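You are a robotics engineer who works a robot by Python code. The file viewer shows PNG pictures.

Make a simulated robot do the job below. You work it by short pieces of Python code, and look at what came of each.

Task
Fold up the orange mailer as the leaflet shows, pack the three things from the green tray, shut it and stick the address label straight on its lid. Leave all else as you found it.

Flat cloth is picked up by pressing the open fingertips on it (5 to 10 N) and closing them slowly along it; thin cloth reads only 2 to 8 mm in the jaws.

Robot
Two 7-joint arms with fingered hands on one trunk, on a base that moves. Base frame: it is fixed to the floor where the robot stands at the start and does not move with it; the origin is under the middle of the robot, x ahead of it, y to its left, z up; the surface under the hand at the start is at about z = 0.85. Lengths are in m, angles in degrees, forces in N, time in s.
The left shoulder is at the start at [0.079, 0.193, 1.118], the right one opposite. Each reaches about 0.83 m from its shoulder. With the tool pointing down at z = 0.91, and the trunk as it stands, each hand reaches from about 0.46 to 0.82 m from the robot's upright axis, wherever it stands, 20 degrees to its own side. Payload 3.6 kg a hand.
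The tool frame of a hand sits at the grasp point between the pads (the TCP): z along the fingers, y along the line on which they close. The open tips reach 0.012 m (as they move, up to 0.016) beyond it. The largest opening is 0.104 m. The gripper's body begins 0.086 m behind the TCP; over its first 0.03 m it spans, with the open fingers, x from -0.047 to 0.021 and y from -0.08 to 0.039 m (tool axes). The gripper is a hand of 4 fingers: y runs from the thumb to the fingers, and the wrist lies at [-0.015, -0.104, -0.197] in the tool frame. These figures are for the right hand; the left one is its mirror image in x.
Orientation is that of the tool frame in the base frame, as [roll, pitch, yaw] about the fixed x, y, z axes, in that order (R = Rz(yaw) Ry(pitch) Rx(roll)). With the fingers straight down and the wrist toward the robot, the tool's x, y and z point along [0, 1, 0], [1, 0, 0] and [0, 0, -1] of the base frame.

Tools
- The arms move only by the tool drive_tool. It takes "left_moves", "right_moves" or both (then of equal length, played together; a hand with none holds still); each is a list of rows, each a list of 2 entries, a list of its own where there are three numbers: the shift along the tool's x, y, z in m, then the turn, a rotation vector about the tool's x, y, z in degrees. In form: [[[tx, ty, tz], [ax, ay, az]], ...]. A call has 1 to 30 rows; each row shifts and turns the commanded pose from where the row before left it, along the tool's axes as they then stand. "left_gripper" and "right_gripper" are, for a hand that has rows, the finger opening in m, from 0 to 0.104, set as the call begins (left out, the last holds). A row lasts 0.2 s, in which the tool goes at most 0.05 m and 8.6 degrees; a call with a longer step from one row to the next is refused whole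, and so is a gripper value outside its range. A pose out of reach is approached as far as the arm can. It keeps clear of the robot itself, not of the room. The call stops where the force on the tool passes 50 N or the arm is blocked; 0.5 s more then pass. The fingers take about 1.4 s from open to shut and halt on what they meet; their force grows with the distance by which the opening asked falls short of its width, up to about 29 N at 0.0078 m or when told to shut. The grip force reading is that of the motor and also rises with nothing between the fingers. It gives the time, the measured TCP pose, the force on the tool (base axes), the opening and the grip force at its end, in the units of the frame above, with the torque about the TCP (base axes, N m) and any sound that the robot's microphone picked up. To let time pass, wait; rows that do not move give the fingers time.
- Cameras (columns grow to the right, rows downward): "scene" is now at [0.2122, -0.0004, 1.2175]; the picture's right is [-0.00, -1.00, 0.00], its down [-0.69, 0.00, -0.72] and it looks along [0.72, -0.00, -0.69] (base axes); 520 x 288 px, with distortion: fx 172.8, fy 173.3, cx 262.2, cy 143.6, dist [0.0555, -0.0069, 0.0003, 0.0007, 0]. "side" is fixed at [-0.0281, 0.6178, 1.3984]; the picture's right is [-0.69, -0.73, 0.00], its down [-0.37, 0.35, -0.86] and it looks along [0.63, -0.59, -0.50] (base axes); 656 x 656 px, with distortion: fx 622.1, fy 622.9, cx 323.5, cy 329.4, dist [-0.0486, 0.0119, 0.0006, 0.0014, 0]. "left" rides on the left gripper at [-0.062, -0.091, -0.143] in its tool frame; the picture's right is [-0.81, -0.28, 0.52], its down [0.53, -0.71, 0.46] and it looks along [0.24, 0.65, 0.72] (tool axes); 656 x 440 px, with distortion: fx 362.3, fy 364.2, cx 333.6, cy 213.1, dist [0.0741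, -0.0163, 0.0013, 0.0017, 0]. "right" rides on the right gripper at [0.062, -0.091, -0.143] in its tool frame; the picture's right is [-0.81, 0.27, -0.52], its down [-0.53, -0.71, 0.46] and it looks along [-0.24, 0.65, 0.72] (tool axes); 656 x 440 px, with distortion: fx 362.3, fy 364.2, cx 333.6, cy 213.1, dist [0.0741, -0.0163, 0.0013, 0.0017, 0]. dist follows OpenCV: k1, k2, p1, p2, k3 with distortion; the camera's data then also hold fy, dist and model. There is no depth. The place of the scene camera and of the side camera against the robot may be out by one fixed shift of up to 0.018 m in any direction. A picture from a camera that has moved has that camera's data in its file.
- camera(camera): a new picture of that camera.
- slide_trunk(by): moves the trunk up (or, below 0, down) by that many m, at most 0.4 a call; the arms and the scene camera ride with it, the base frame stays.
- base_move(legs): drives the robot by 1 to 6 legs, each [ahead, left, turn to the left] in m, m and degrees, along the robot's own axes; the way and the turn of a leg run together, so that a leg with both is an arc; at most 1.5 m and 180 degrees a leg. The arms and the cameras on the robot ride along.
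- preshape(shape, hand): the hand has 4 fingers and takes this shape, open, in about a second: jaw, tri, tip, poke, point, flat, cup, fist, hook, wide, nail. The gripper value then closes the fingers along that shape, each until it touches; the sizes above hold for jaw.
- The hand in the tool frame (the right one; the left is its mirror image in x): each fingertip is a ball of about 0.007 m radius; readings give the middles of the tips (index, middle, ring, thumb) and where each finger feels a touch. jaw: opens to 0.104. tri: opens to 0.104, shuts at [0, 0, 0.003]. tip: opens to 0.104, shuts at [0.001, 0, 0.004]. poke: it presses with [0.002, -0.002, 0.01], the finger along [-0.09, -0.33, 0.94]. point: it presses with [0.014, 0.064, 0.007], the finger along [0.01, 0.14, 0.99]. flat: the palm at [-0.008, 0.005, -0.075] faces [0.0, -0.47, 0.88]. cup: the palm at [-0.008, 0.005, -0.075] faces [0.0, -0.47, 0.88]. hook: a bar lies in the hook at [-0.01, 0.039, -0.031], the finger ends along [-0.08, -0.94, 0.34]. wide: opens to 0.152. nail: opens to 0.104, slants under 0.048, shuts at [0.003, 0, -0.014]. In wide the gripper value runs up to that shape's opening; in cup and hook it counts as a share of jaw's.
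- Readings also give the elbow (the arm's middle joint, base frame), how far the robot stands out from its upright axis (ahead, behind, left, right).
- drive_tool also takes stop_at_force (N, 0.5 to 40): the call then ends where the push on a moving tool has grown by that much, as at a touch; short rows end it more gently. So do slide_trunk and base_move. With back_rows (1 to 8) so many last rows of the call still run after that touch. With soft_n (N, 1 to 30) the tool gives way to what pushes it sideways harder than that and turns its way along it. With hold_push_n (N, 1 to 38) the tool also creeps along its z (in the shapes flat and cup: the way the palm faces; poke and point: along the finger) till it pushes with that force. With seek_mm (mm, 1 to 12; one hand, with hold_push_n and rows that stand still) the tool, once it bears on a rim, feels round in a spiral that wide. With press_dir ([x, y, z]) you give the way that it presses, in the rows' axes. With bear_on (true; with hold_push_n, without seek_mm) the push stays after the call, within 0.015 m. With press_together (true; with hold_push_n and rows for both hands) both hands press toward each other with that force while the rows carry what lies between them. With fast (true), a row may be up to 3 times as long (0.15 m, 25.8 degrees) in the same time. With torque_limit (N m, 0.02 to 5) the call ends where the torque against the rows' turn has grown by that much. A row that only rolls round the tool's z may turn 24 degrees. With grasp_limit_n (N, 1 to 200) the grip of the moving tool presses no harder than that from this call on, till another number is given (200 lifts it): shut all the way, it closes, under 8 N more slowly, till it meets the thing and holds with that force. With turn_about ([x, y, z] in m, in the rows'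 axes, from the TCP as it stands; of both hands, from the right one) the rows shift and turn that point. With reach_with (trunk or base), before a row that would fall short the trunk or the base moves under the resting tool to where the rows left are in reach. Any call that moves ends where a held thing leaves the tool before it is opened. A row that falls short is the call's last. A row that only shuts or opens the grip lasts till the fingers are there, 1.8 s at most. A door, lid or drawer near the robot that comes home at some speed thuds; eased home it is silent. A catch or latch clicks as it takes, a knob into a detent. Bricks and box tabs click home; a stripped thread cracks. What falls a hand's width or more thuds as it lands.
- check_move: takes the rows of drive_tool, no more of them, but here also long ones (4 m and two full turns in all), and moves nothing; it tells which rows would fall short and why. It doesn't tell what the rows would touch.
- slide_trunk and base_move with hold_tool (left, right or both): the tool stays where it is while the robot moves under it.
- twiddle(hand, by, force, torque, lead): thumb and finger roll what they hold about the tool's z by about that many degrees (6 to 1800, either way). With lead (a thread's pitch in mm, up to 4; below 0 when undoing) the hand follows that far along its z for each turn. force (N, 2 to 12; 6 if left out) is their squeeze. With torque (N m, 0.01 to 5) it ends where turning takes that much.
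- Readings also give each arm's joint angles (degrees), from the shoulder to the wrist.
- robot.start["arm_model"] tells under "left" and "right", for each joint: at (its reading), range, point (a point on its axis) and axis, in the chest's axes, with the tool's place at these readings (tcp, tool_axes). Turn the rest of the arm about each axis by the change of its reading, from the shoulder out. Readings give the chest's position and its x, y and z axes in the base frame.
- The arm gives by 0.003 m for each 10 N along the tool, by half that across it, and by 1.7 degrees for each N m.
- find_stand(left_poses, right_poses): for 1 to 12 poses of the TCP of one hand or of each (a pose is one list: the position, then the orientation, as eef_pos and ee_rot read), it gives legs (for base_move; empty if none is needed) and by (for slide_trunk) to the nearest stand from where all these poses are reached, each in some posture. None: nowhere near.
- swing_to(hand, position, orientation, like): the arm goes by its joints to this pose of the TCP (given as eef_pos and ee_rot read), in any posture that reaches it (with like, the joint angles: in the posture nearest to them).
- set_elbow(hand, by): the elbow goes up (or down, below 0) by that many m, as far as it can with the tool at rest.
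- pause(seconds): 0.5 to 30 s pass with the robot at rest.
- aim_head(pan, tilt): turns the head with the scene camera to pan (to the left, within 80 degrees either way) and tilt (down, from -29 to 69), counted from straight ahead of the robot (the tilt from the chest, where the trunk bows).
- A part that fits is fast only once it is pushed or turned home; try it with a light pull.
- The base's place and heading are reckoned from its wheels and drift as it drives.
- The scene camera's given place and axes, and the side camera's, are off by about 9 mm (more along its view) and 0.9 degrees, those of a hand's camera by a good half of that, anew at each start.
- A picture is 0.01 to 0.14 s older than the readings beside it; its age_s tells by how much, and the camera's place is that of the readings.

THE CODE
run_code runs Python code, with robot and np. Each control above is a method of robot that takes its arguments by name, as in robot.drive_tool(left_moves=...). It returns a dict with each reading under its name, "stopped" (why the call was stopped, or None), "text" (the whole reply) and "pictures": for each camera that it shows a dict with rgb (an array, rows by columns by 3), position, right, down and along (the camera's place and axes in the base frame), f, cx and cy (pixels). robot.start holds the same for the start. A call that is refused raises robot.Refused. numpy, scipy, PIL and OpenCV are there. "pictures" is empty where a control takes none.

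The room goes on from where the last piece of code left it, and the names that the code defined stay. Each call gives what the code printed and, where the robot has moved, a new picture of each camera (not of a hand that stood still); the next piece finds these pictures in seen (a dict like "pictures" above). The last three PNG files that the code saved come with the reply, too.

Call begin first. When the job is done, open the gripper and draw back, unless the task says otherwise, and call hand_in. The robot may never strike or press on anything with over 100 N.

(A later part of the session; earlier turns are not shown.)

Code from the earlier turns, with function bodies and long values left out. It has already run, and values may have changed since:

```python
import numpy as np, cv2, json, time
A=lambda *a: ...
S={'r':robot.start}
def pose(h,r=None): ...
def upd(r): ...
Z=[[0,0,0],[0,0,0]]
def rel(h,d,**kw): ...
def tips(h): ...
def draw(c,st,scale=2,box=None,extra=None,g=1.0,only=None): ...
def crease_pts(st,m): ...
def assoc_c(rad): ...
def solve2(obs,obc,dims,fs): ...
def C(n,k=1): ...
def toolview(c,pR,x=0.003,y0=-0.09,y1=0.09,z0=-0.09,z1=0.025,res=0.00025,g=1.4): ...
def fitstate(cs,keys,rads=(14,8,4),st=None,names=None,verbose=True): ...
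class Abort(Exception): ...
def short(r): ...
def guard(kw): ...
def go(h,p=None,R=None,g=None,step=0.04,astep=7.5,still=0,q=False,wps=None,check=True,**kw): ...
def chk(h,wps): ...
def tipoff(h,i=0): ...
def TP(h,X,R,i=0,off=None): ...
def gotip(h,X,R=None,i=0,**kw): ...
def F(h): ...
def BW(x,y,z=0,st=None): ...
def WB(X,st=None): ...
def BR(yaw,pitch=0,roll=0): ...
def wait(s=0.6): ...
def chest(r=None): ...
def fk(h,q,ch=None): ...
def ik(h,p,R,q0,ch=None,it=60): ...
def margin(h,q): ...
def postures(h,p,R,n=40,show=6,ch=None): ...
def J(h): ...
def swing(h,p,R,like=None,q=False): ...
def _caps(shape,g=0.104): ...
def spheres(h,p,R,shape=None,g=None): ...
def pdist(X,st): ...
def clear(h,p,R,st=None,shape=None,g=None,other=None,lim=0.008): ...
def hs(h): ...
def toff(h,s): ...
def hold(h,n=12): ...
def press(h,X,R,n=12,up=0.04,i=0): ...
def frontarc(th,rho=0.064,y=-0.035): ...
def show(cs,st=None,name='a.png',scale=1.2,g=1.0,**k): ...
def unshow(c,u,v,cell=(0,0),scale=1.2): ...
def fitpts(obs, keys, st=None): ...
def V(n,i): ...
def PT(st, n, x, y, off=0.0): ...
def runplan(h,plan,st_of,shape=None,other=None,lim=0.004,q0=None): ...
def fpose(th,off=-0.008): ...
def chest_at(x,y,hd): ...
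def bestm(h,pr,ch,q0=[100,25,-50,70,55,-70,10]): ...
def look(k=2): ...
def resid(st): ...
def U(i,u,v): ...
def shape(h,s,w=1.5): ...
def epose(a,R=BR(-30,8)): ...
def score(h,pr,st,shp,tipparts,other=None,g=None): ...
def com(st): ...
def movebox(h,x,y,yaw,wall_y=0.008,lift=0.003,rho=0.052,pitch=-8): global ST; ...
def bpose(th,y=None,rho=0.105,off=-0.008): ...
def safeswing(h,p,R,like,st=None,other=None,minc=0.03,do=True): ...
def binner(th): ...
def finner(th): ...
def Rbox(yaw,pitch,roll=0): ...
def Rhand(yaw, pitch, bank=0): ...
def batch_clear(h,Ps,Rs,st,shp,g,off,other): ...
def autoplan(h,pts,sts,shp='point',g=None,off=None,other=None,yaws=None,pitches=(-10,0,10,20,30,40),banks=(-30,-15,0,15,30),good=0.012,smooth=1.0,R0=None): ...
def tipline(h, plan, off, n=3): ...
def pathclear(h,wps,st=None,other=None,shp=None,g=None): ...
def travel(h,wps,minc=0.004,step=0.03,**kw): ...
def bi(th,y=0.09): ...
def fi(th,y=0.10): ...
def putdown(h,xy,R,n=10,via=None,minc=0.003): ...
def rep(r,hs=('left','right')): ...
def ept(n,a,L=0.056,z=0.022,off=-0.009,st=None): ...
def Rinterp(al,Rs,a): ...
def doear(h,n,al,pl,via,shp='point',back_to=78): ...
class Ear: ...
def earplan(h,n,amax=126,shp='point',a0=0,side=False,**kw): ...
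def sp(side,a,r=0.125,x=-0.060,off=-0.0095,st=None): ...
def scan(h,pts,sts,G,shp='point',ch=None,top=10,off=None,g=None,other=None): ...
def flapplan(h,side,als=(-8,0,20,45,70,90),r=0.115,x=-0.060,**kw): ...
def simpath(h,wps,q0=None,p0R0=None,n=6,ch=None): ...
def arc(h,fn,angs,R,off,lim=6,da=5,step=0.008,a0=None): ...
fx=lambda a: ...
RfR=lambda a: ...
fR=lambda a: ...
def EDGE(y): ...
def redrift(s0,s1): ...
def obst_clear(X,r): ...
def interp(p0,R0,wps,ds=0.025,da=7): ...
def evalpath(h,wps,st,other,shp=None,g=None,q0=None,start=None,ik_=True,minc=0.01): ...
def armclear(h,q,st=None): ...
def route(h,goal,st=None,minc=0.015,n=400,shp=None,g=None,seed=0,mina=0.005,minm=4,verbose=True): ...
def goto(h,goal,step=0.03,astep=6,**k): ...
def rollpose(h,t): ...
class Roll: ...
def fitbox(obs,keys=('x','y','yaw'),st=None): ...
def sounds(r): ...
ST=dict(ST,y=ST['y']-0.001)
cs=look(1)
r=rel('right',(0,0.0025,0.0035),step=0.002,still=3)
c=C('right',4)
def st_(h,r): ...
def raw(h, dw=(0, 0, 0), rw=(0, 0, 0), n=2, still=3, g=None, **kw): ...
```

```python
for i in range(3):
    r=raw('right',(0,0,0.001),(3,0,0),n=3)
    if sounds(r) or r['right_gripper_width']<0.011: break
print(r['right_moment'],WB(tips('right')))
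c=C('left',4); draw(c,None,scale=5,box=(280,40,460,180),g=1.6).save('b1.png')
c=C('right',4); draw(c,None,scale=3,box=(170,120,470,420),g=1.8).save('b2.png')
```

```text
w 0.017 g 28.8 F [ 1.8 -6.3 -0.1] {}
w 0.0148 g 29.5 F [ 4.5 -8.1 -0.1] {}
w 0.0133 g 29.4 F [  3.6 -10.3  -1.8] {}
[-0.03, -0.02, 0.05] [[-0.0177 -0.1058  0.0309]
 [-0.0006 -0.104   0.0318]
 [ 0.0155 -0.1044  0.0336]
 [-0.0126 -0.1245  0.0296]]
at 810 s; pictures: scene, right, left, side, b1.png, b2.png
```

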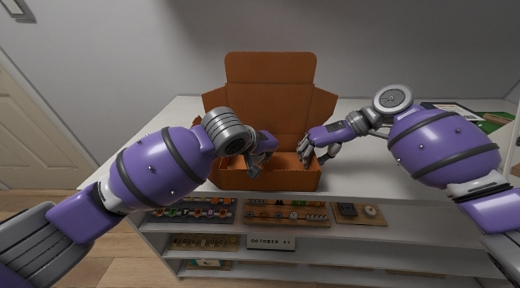

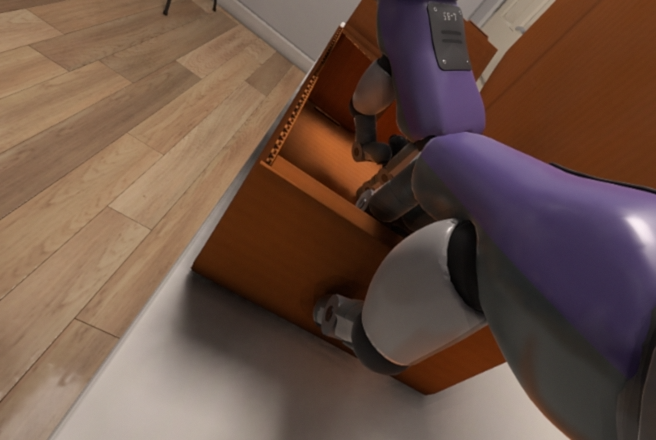

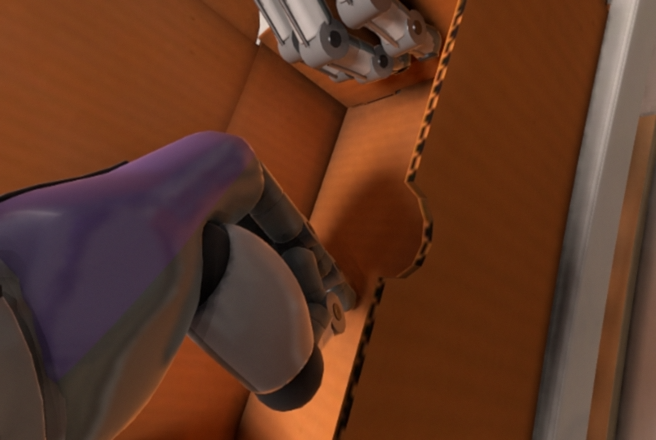

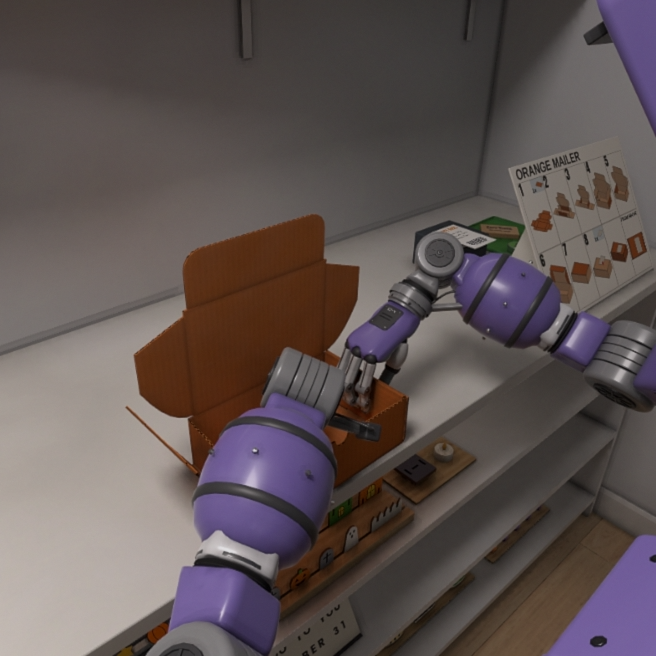

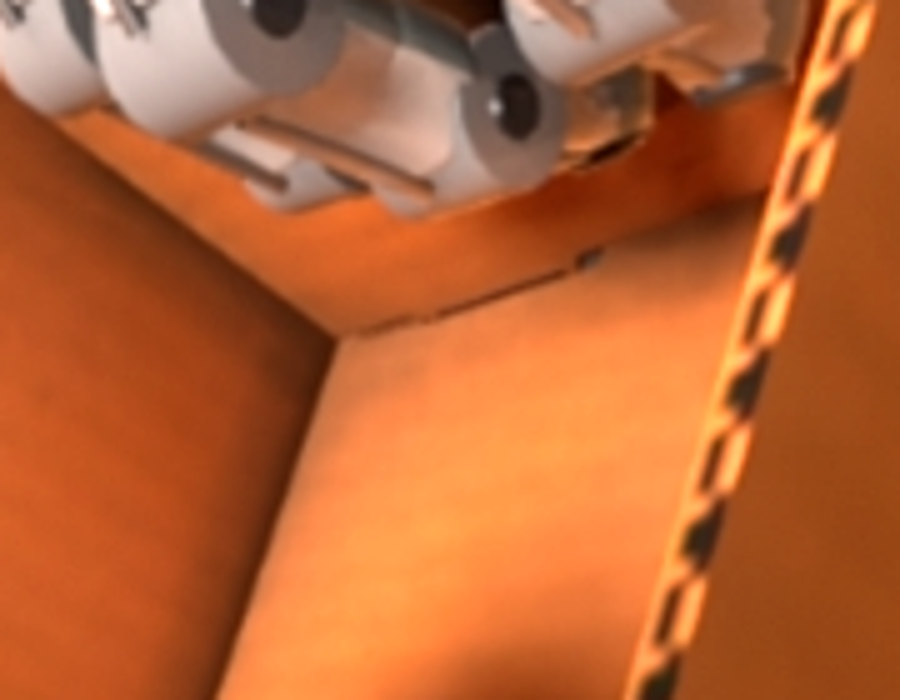

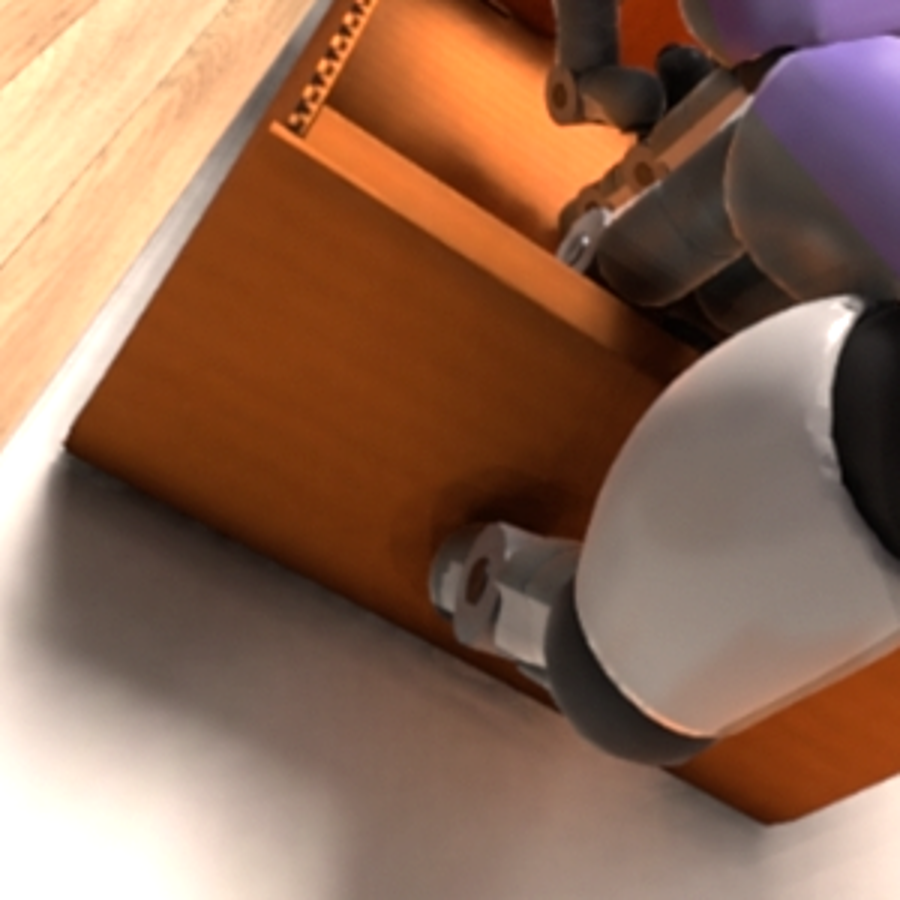

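```python
print([k for k in r if k not in('pictures',)])
import re
_upd=upd
LOG=[]
def upd(r):
    for l in r.get('text','').split('\n'):
        if re.search('click|thud|sound|crack|heard|microphone',l,re.I): print('  SOUND:',l[:200]); LOG.append((r.get('time'),l))
    return _upd(r)
for i in range(4):
    f=F('right')
    if np.linalg.norm(f)<2.5: break
    raw('right',np.clip(f*0.0004,-0.003,0.003))
r=raw('right',(0,0,-0.002),(-4,0,0),n=3)
print(WB(tips('right')))
```

```text
['stopped', 'text', 'time', 'left_eef_pos', 'left_ee_rot', 'left_wrist_force', 'left_mean force', 'left_still pressing with', 'left_moment', 'left_gripper_width', 'left_grip_force', 'left_shape', 'left_fingertips', 'left_touch', 'left_joint angles', 'left_elbow', 'right_eef_pos', 'right_ee_rot', 'right_wrist_force', 'right_mean force', 'right_moment', 'right_gripper_width', 'right_grip_force', 'right_shape', 'right_fingertips', 'right_touch', 'right_joint angles', 'right_elbow', "right joints allow a turn about the tool's z of", 'trunk travel left (down, up)', 'robot x, y, heading', 'stands out', 'chest position', 'chest axes', 'head pan, tilt']
w 0.011 g 29.4 F [ 0.6 -6.7 -0.4] {}
w 0.0097 g 29.1 F [ 1.6 -3.5  0.1] {}
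w 0.0092 g 28.1 F [-1.5 -0.8 -0.2] {}
w 0.0092 g 28.8 F [-3.8 -0.6 -0.1] {}
w 0.0093 g 28.6 F [-1.6  0.  -0.1] {}
[[-0.019  -0.1063  0.0304]
 [-0.0005 -0.1047  0.0308]
 [ 0.0167 -0.106   0.0338]
 [-0.0113 -0.1247  0.0304]]
at 818 s; pictures: scene, right, left, side
```

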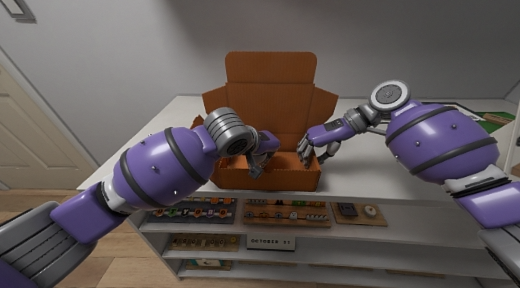

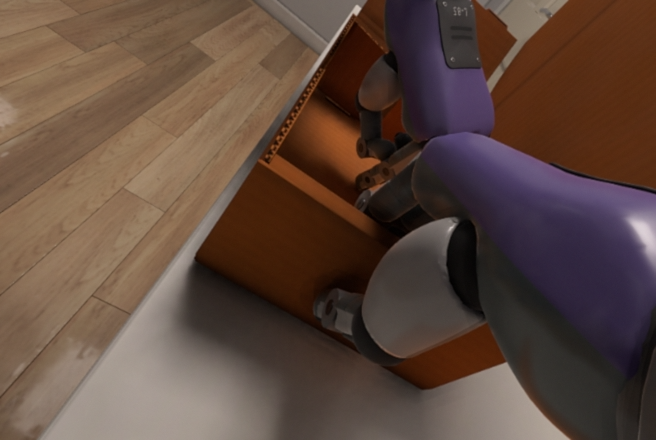

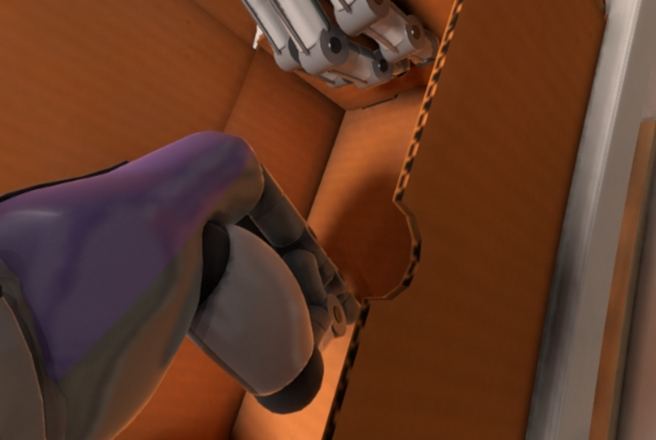

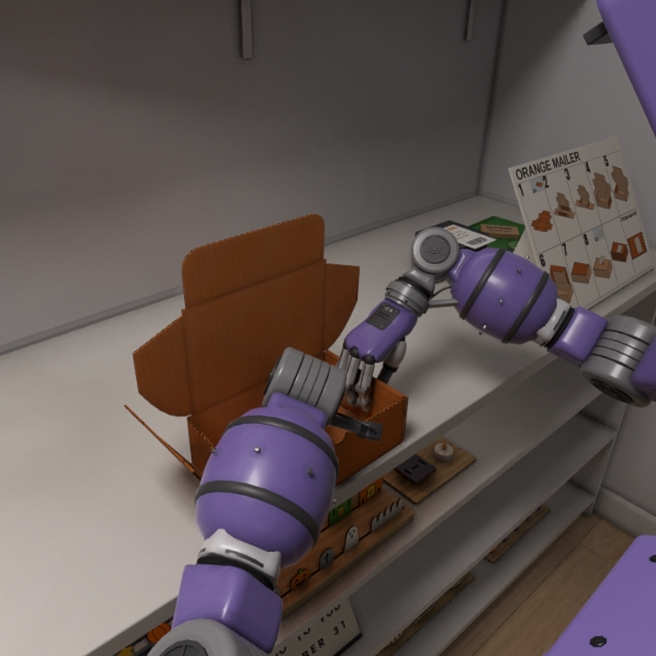

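```python
r=raw('right',(0,0,-0.003),(-5,0,0),n=3)
c=C('left',4); draw(c,None,scale=5,box=(280,40,460,180),g=1.6).save('b1.png')
c=C('right',4); draw(c,None,scale=3,box=(170,120,470,420),g=1.8).save('b2.png')
print(WB(tips('right')),r['right_moment'])
```

```text
w 0.0096 g 29.1 F [2.2 1.1 3.2] {}
[[-0.0194 -0.1063  0.0289]
 [-0.0011 -0.1058  0.0306]
 [ 0.0163 -0.1057  0.0325]
 [-0.0117 -0.1246  0.0307]] [0.08, 0.0, 0.1]
at 819 s; pictures: scene, right, side, b1.png, b2.png
```

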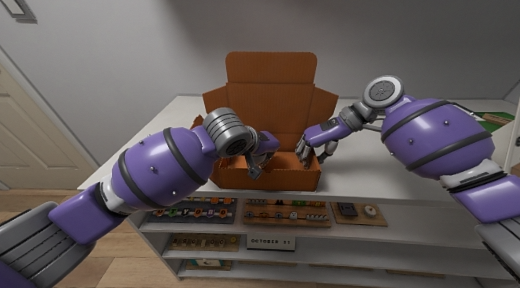

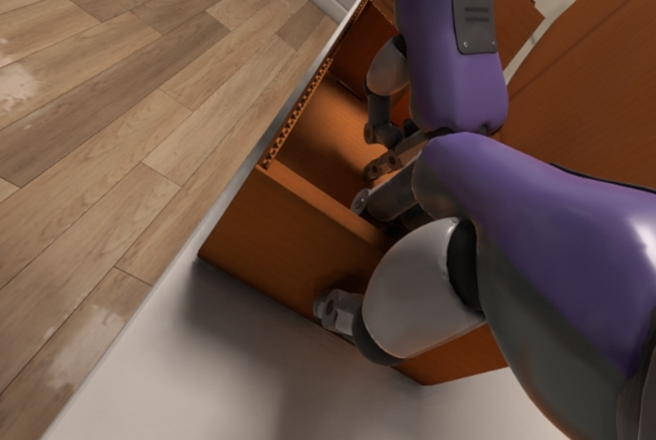

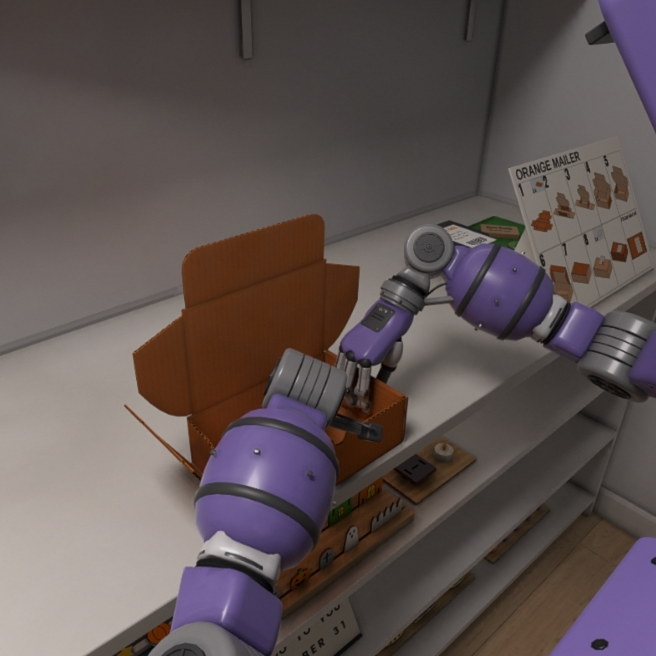

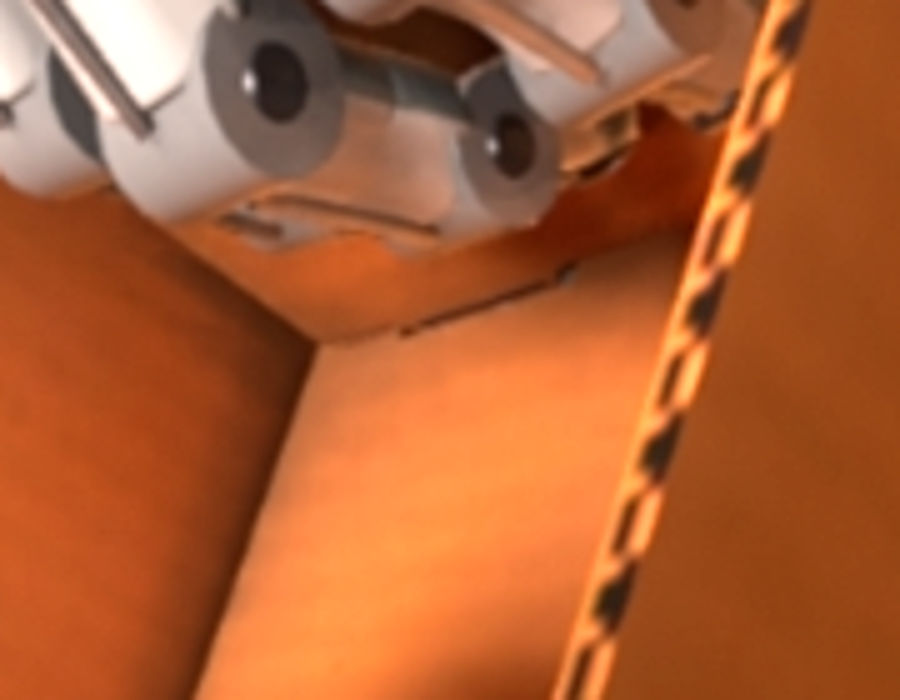

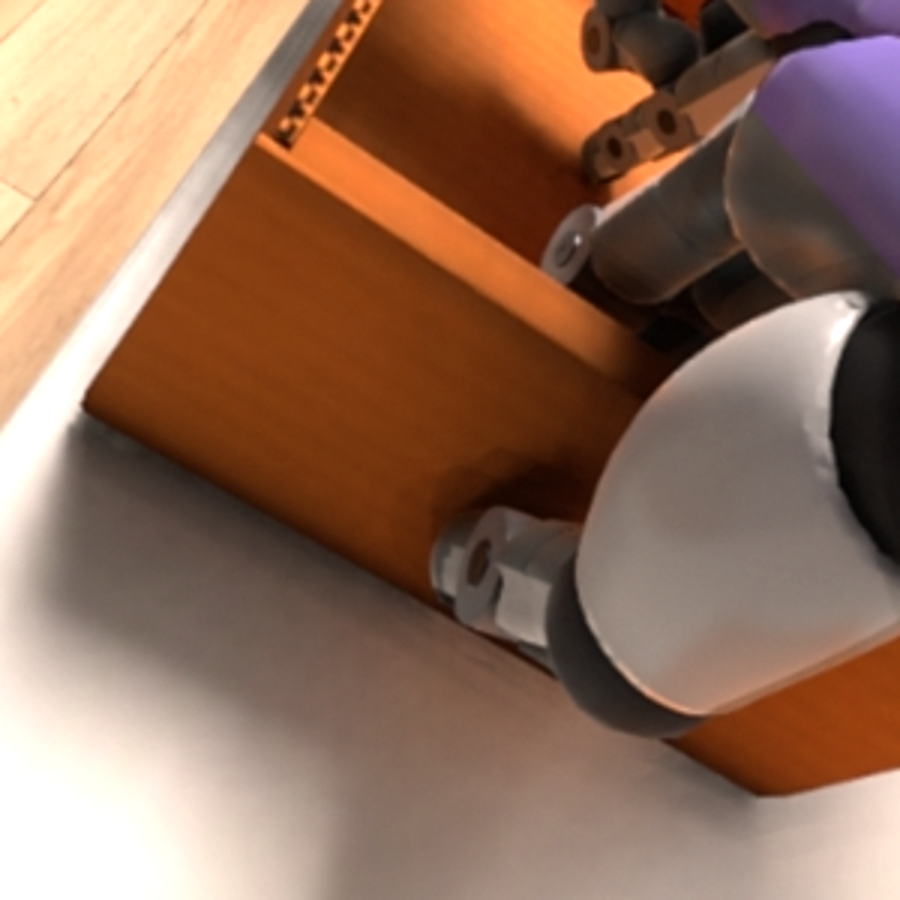

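```python
r=raw('right',(0,0,0.0),n=1,still=4,g=0.03)
wait(1)
c=C('left',4); draw(c,None,scale=5,box=(280,40,460,180),g=1.6).save('b1.png')
print(S['r']['right_touch'])
```

```text
SOUND: heard: click, click, click, click
w 0.0304 g 0.1 F [0.2 0.  0.3] {'heard': 'click, click, click, click'}
Traceback (most recent call last):
  File "code139", line 4, in <module>
    print(S['r']['right_touch'])
          ~~~~~~^^^^^^^^^^^^^^^
KeyError: 'right_touch'
at 823 s; pictures: scene, right, left, side, b1.png
```

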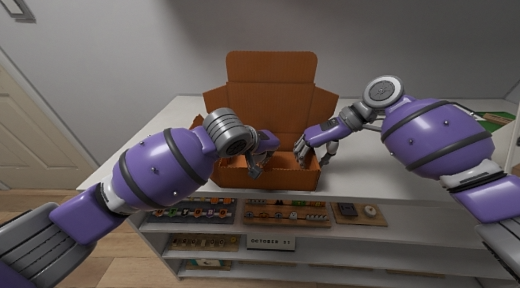

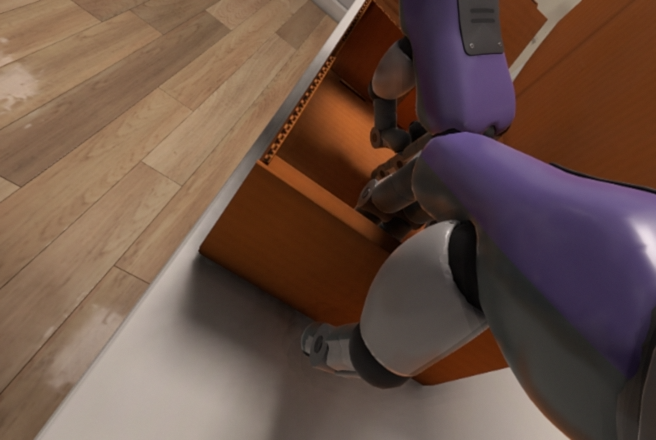

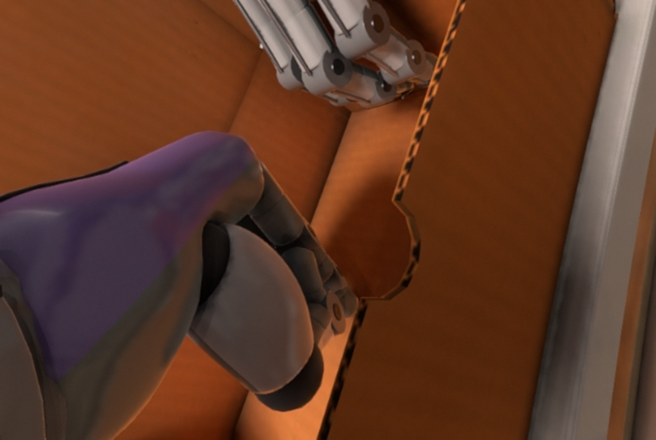

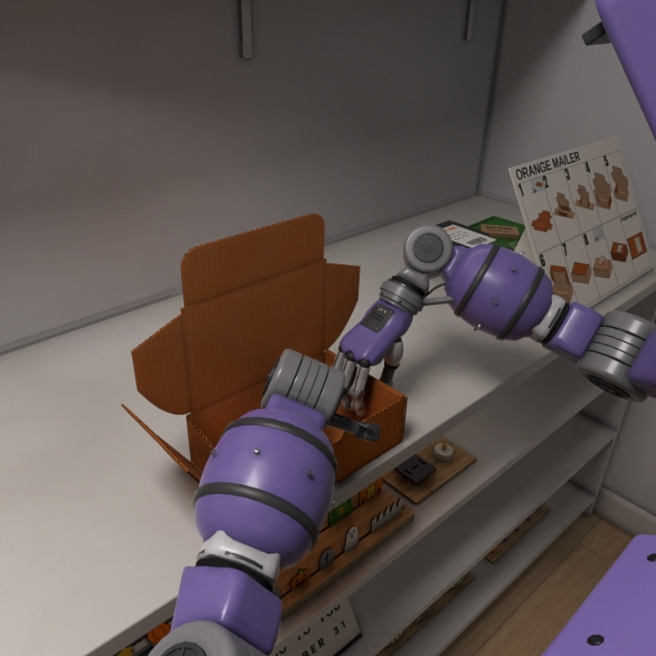

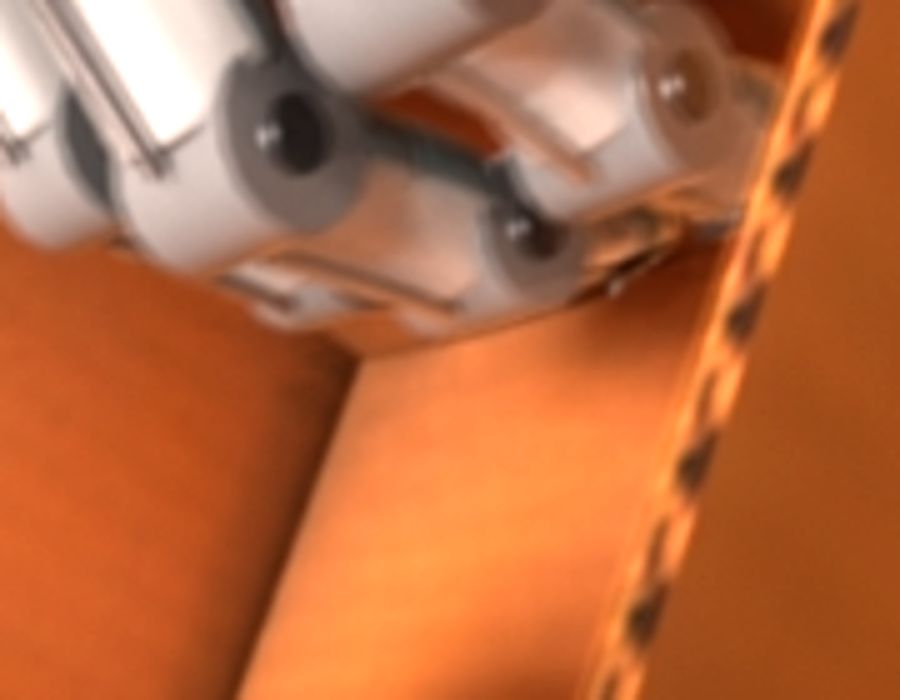

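```python
ST=dict(ST,sideR=90,stripR=90,inR=90)
rel('right',(0,0,0.075),step=0.015,q=True)
rel('right',(-0.03,-0.10,0.05),step=0.02,q=True)
rel('left',(0,0,0.025),step=0.008,q=True)
rel('left',(0,0,0.07),step=0.02,q=True)
cs=look(2); st=fitstate(cs,['x','y','yaw','back','lid','sideL'],st=ST,names=['wing','tuck','inL','front'],rads=(10,6,3)); show(cs,st,name='a.png')
```

```text
fit {'x': 0.4533, 'y': 0.1918, 'yaw': -1.6, 'back': 81.6, 'lid': 9.1, 'sideL': 58.9} med 0.32 n 80
at 831 s; pictures: scene, right, left, side, a.png
```

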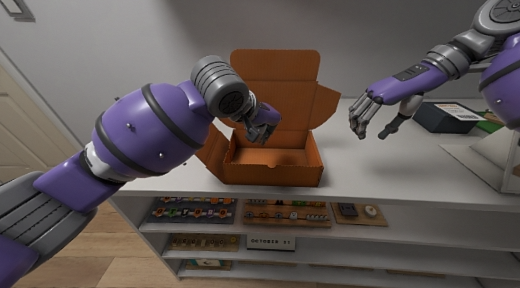

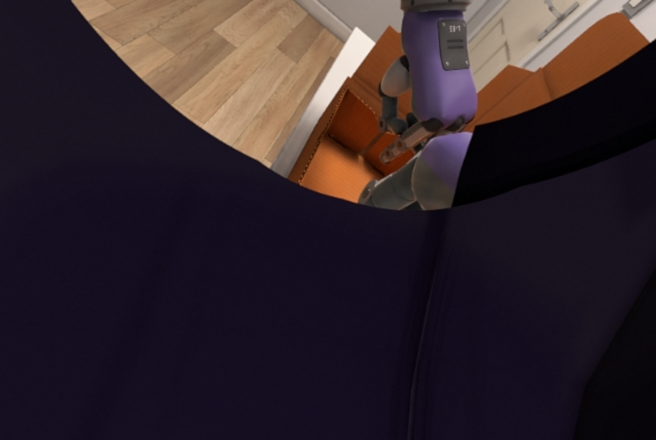

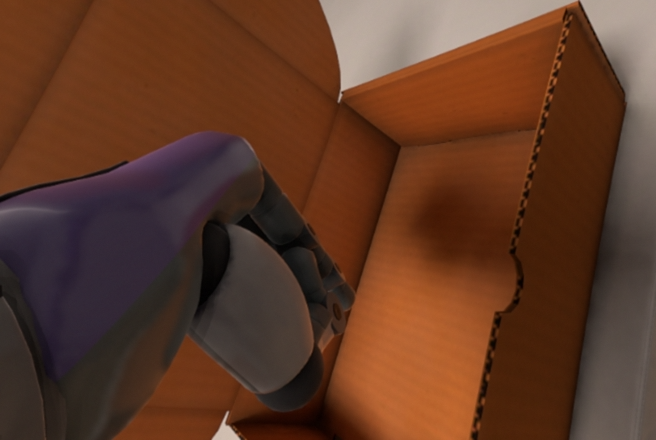

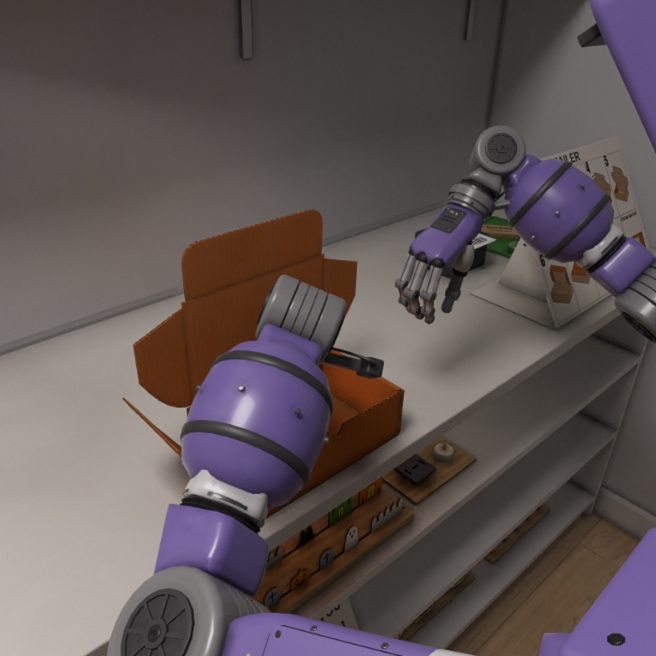

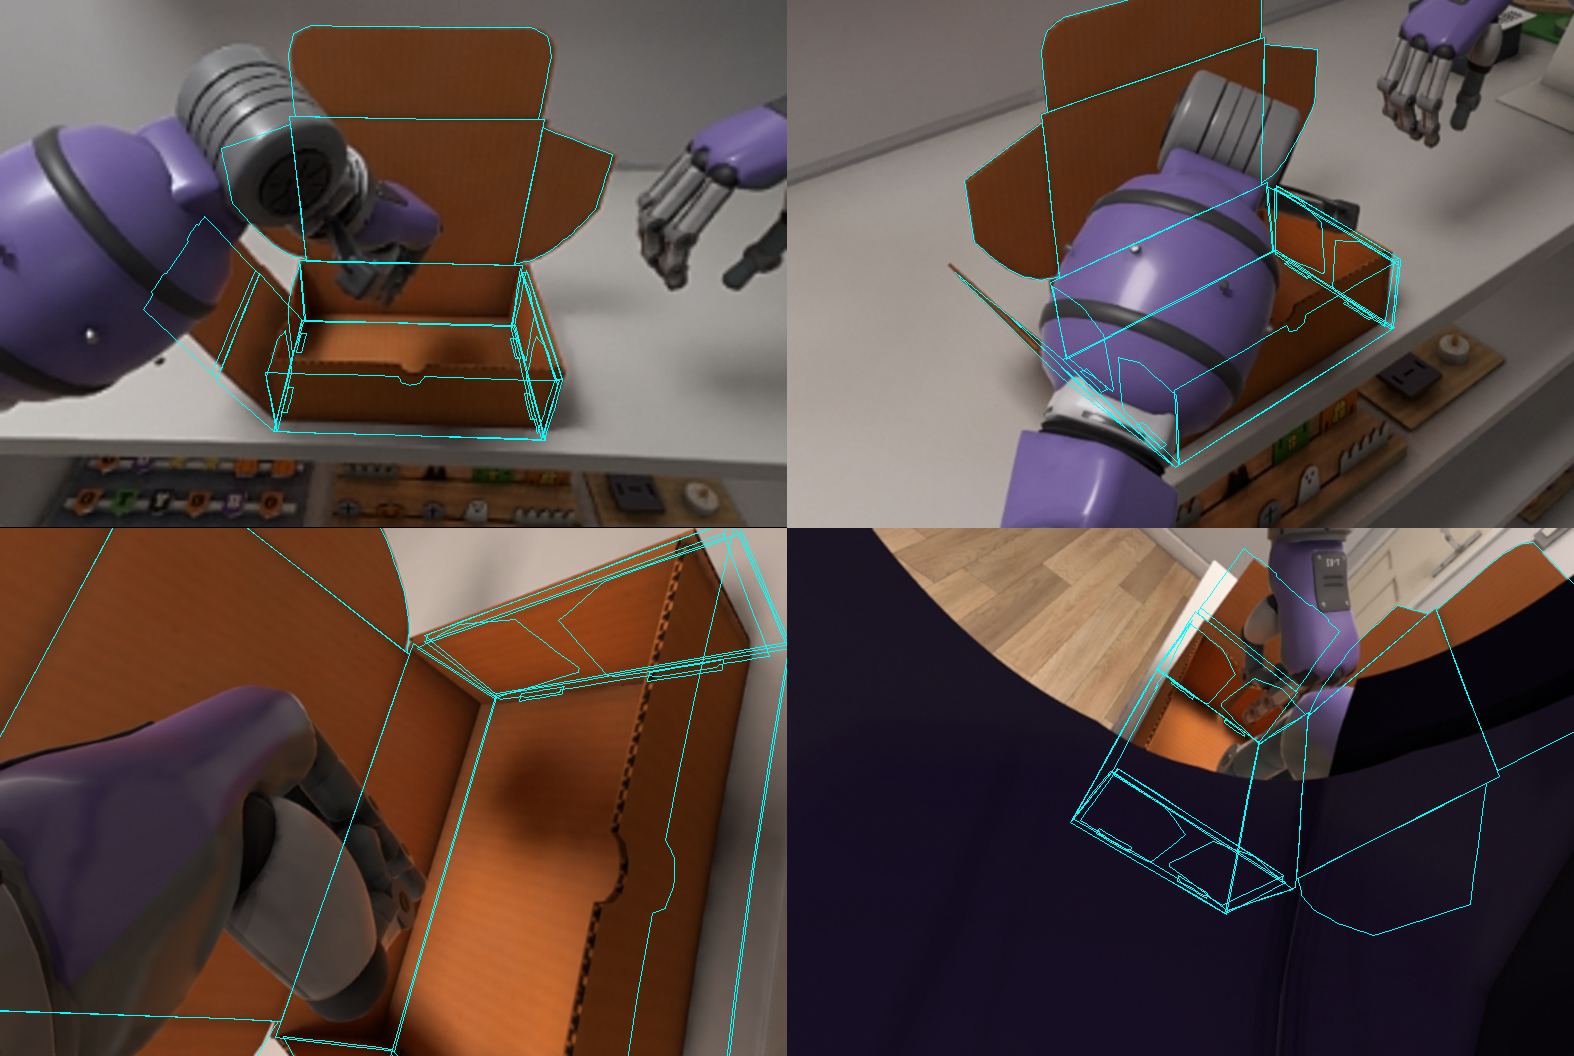

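```python
ST=dict(st,x=st['x']+0.0105,back=90,front=90,lid=0.5)
goto('left',(BW(-0.06,0.30,0.17),Rhand(-70,25,0)))
goto('right',(BW(-0.05,-0.22,0.16),Rhand(55,22,0)))
shape('left','jaw',0.5); shape('right','poke',2)
print(S['r']['right_fingertips'])
cs=look(2); st=fitstate(cs,['x','y','yaw','lid','sideL'],st=ST,names=['wing','tuck','inL','front'],rads=(10,6,3)); show(cs,st,name='a.png')
```

```text
route 2 wps, margin 27 arm 80 hand 15 mm [ 87.  54. -22.  77. 114. -88. -55.]
route 1 wps, margin 16 arm 204 hand 85 mm [ 76.  59. -20. 101.  99. -68. -28.]
[[0.0025, 0.0009, 0.0023], [-0.0091, -0.0039, -0.0468], [-0.0246, -0.0077, -0.0553], [0.006, -0.0033, -0.0404]]
fit {'x': 0.4683, 'y': 0.1902, 'yaw': -1.7, 'lid': 2.0, 'sideL': 58.6} med 0.39 n 143
at 842 s; pictures: scene, right, left, side, a.png
```

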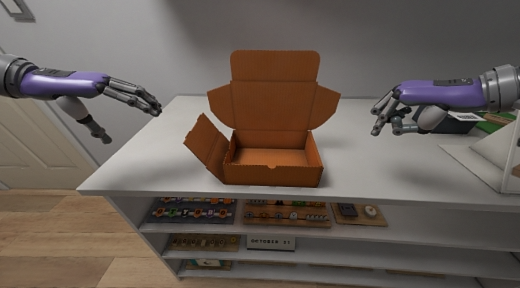

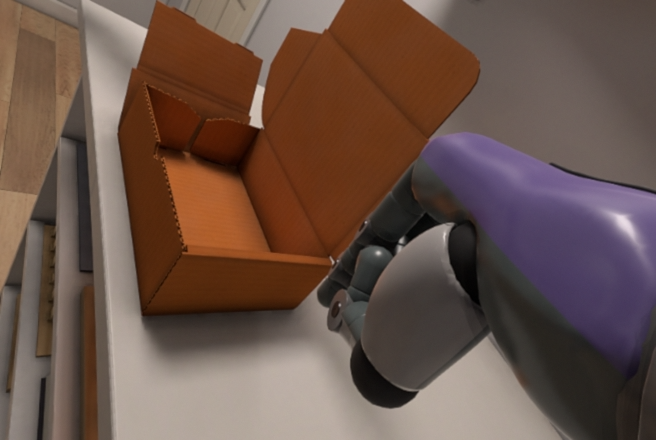

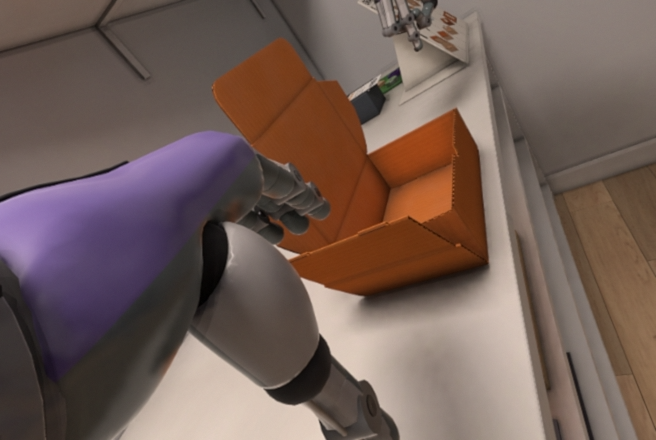

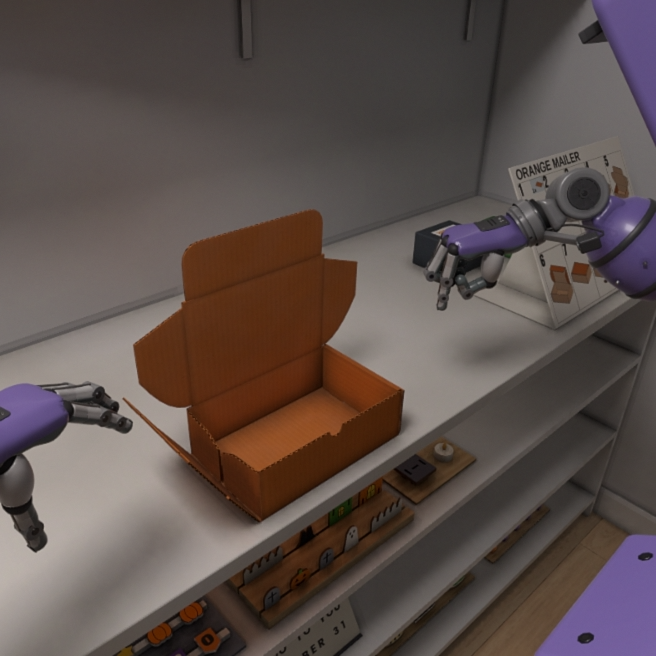

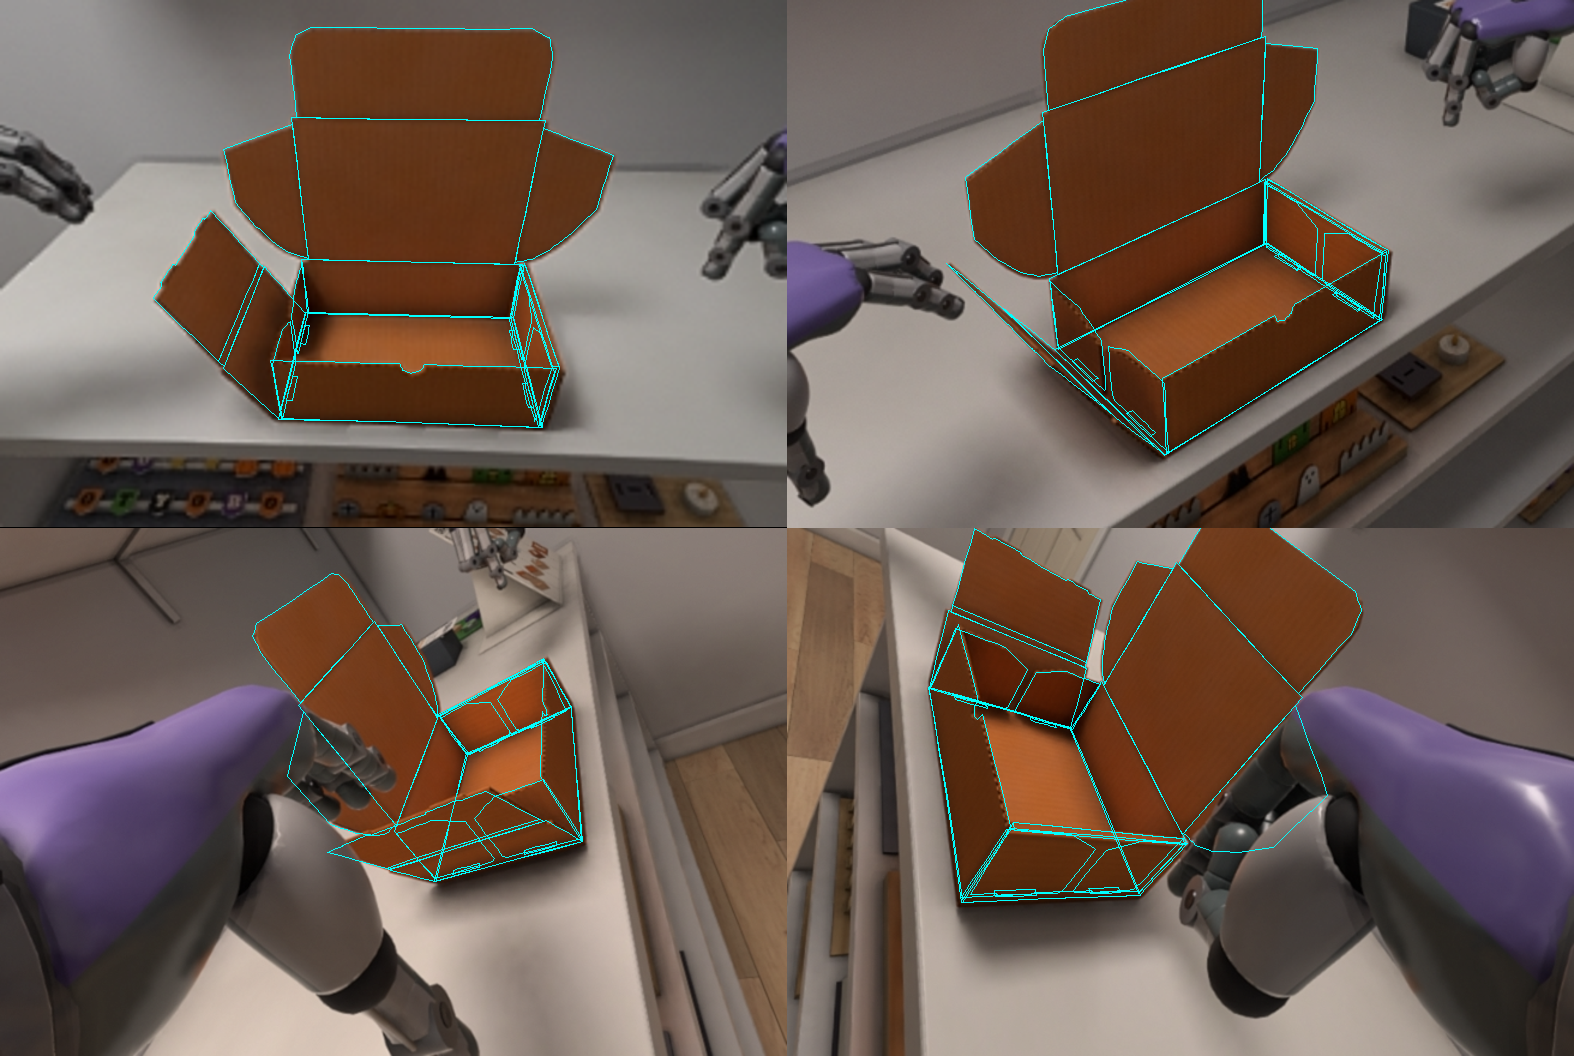

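```python
ST=dict(st,x=0.467,lid=1.0)
q=J('left')
for t in (-40,-30,0,30,60,90,120,150,180):
    p,R,g,st__,ph=rollpose('left',t); q,e=ik('left',p,R,q)
    print(t,'m%d'%margin('left',q),'FAIL' if e>1e-3 else '',end=' | ')
o=toff('right','poke'); res=[]
for hy in (-0.02,-0.03):
  for ypb in [(y,p,b) for y in (75,60,45,30) for p in (14,20) for b in (-15,-8,0)]:
    R=Rhand(*ypb); p=BW(0.0,hy,0.007)-R@o
    c=min(batch_clear('right',p[None],R[None],rollpose('left',t)[3],'poke',None,o,spheres('left',*rollpose('left',t)[:2],'jaw',rollpose('left',t)[2]))[0] for t in (70,90,110))
    if c<0.008: continue
    q,e=ik('right',p,R,A(100,25,-50,70,55,-70,10)); res.append((round(margin('right',q)) if e<1e-3 else -99,round(c*1000),round(armclear('right',q)*1000),hy,ypb))
res.sort(key=lambda k:-(min(k[0],25)+3*min(k[1],11)+min(k[2],25))); print(res[:12])
```

```text
-40 m33  | -30 m36  | 0 m30  | 30 m24  | 60 m27  | 90 m29  | 120 m30  | 150 m30  | 180 m29  | [(55, 12, 64, -0.02, (75, 14, -15)), (54, 12, 66, -0.02, (75, 14, -8)), (49, 12, 57, -0.02, (75, 14, 0)), (56, 12, 61, -0.02, (75, 20, -15)), (55, 12, 63, -0.02, (75, 20, -8)), (52, 12, 63, -0.02, (75, 20, 0)), (46, 12, 63, -0.02, (60, 14, -15)), (50, 12, 63, -0.02, (60, 14, -8)), (55, 12, 64, -0.02, (60, 14, 0)), (45, 12, 54, -0.02, (60, 20, -15)), (49, 12, 56, -0.02, (60, 20, -8)), (55, 12, 60, -0.02, (60, 20, 0))]
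at 842 s; pictures: none, as the robot has not moved
```

```python
RH=Rhand(72,17,0)
goto('right',TP('right',BW(0.0,-0.015,0.05),RH))
putdown('right',(0.0,-0.015),RH,24,via=[])
RL=Roll('left'); RL.start(); RL.to([-20,0,15,30,45])
print(S['r']['right_fingertips'][0],F('right'))
cs=look(2); st=fitstate(cs,['x','y','yaw'],st=dict(ST,sideL=90,stripL=22,inL=22),names=['wing','tuck','inL','front'],rads=(6,3)); show(cs,st,name='a.png')
```

```text
route 1 wps, margin 42 arm 67 hand 19 mm [ 87.  27. -40.  81.  84. -68. -38.]
t 848.7 STOP: stopped in row 6 (right hand): the force on the tool changed by as much as was asked; the commanded 
  right [0.4695, 0.1738, 0.862] [163.3, -0.2, 160.6] F [-0.5, -0.6, 1.4] w 0.0 g 0.0 [[0.0052, 0.0036, 0.0101], None, None, None]
hold right [-3.2 -2.2 25.5] [ 0.0027 -0.0144  0.008 ]
route 1 wps, margin 29 arm 65 hand 15 mm [ 73.  39. -16.  59. 124. -82. -82.]
-20 [ 0.  -0.   0.1] w 0.084 g 0.2 
0 [ 0.5  0.6 -0.2] w 0.0849 g 0.1 
15 [0.4 1.1 0.1] w 0.083 g 0.1 
30 [0.4 1.9 0.9] w 0.0848 g 0.0 
45 [-0.2  2.2  1.1] w 0.0789 g 0.1 
[0.0017, 0.0031, 0.0044] [-6.6 -6.1 23.8]
fit {'x': 0.4666, 'y': 0.1903, 'yaw': -1.6} med 0.59 n 120
at 866 s; pictures: scene, right, left, side, a.png
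```

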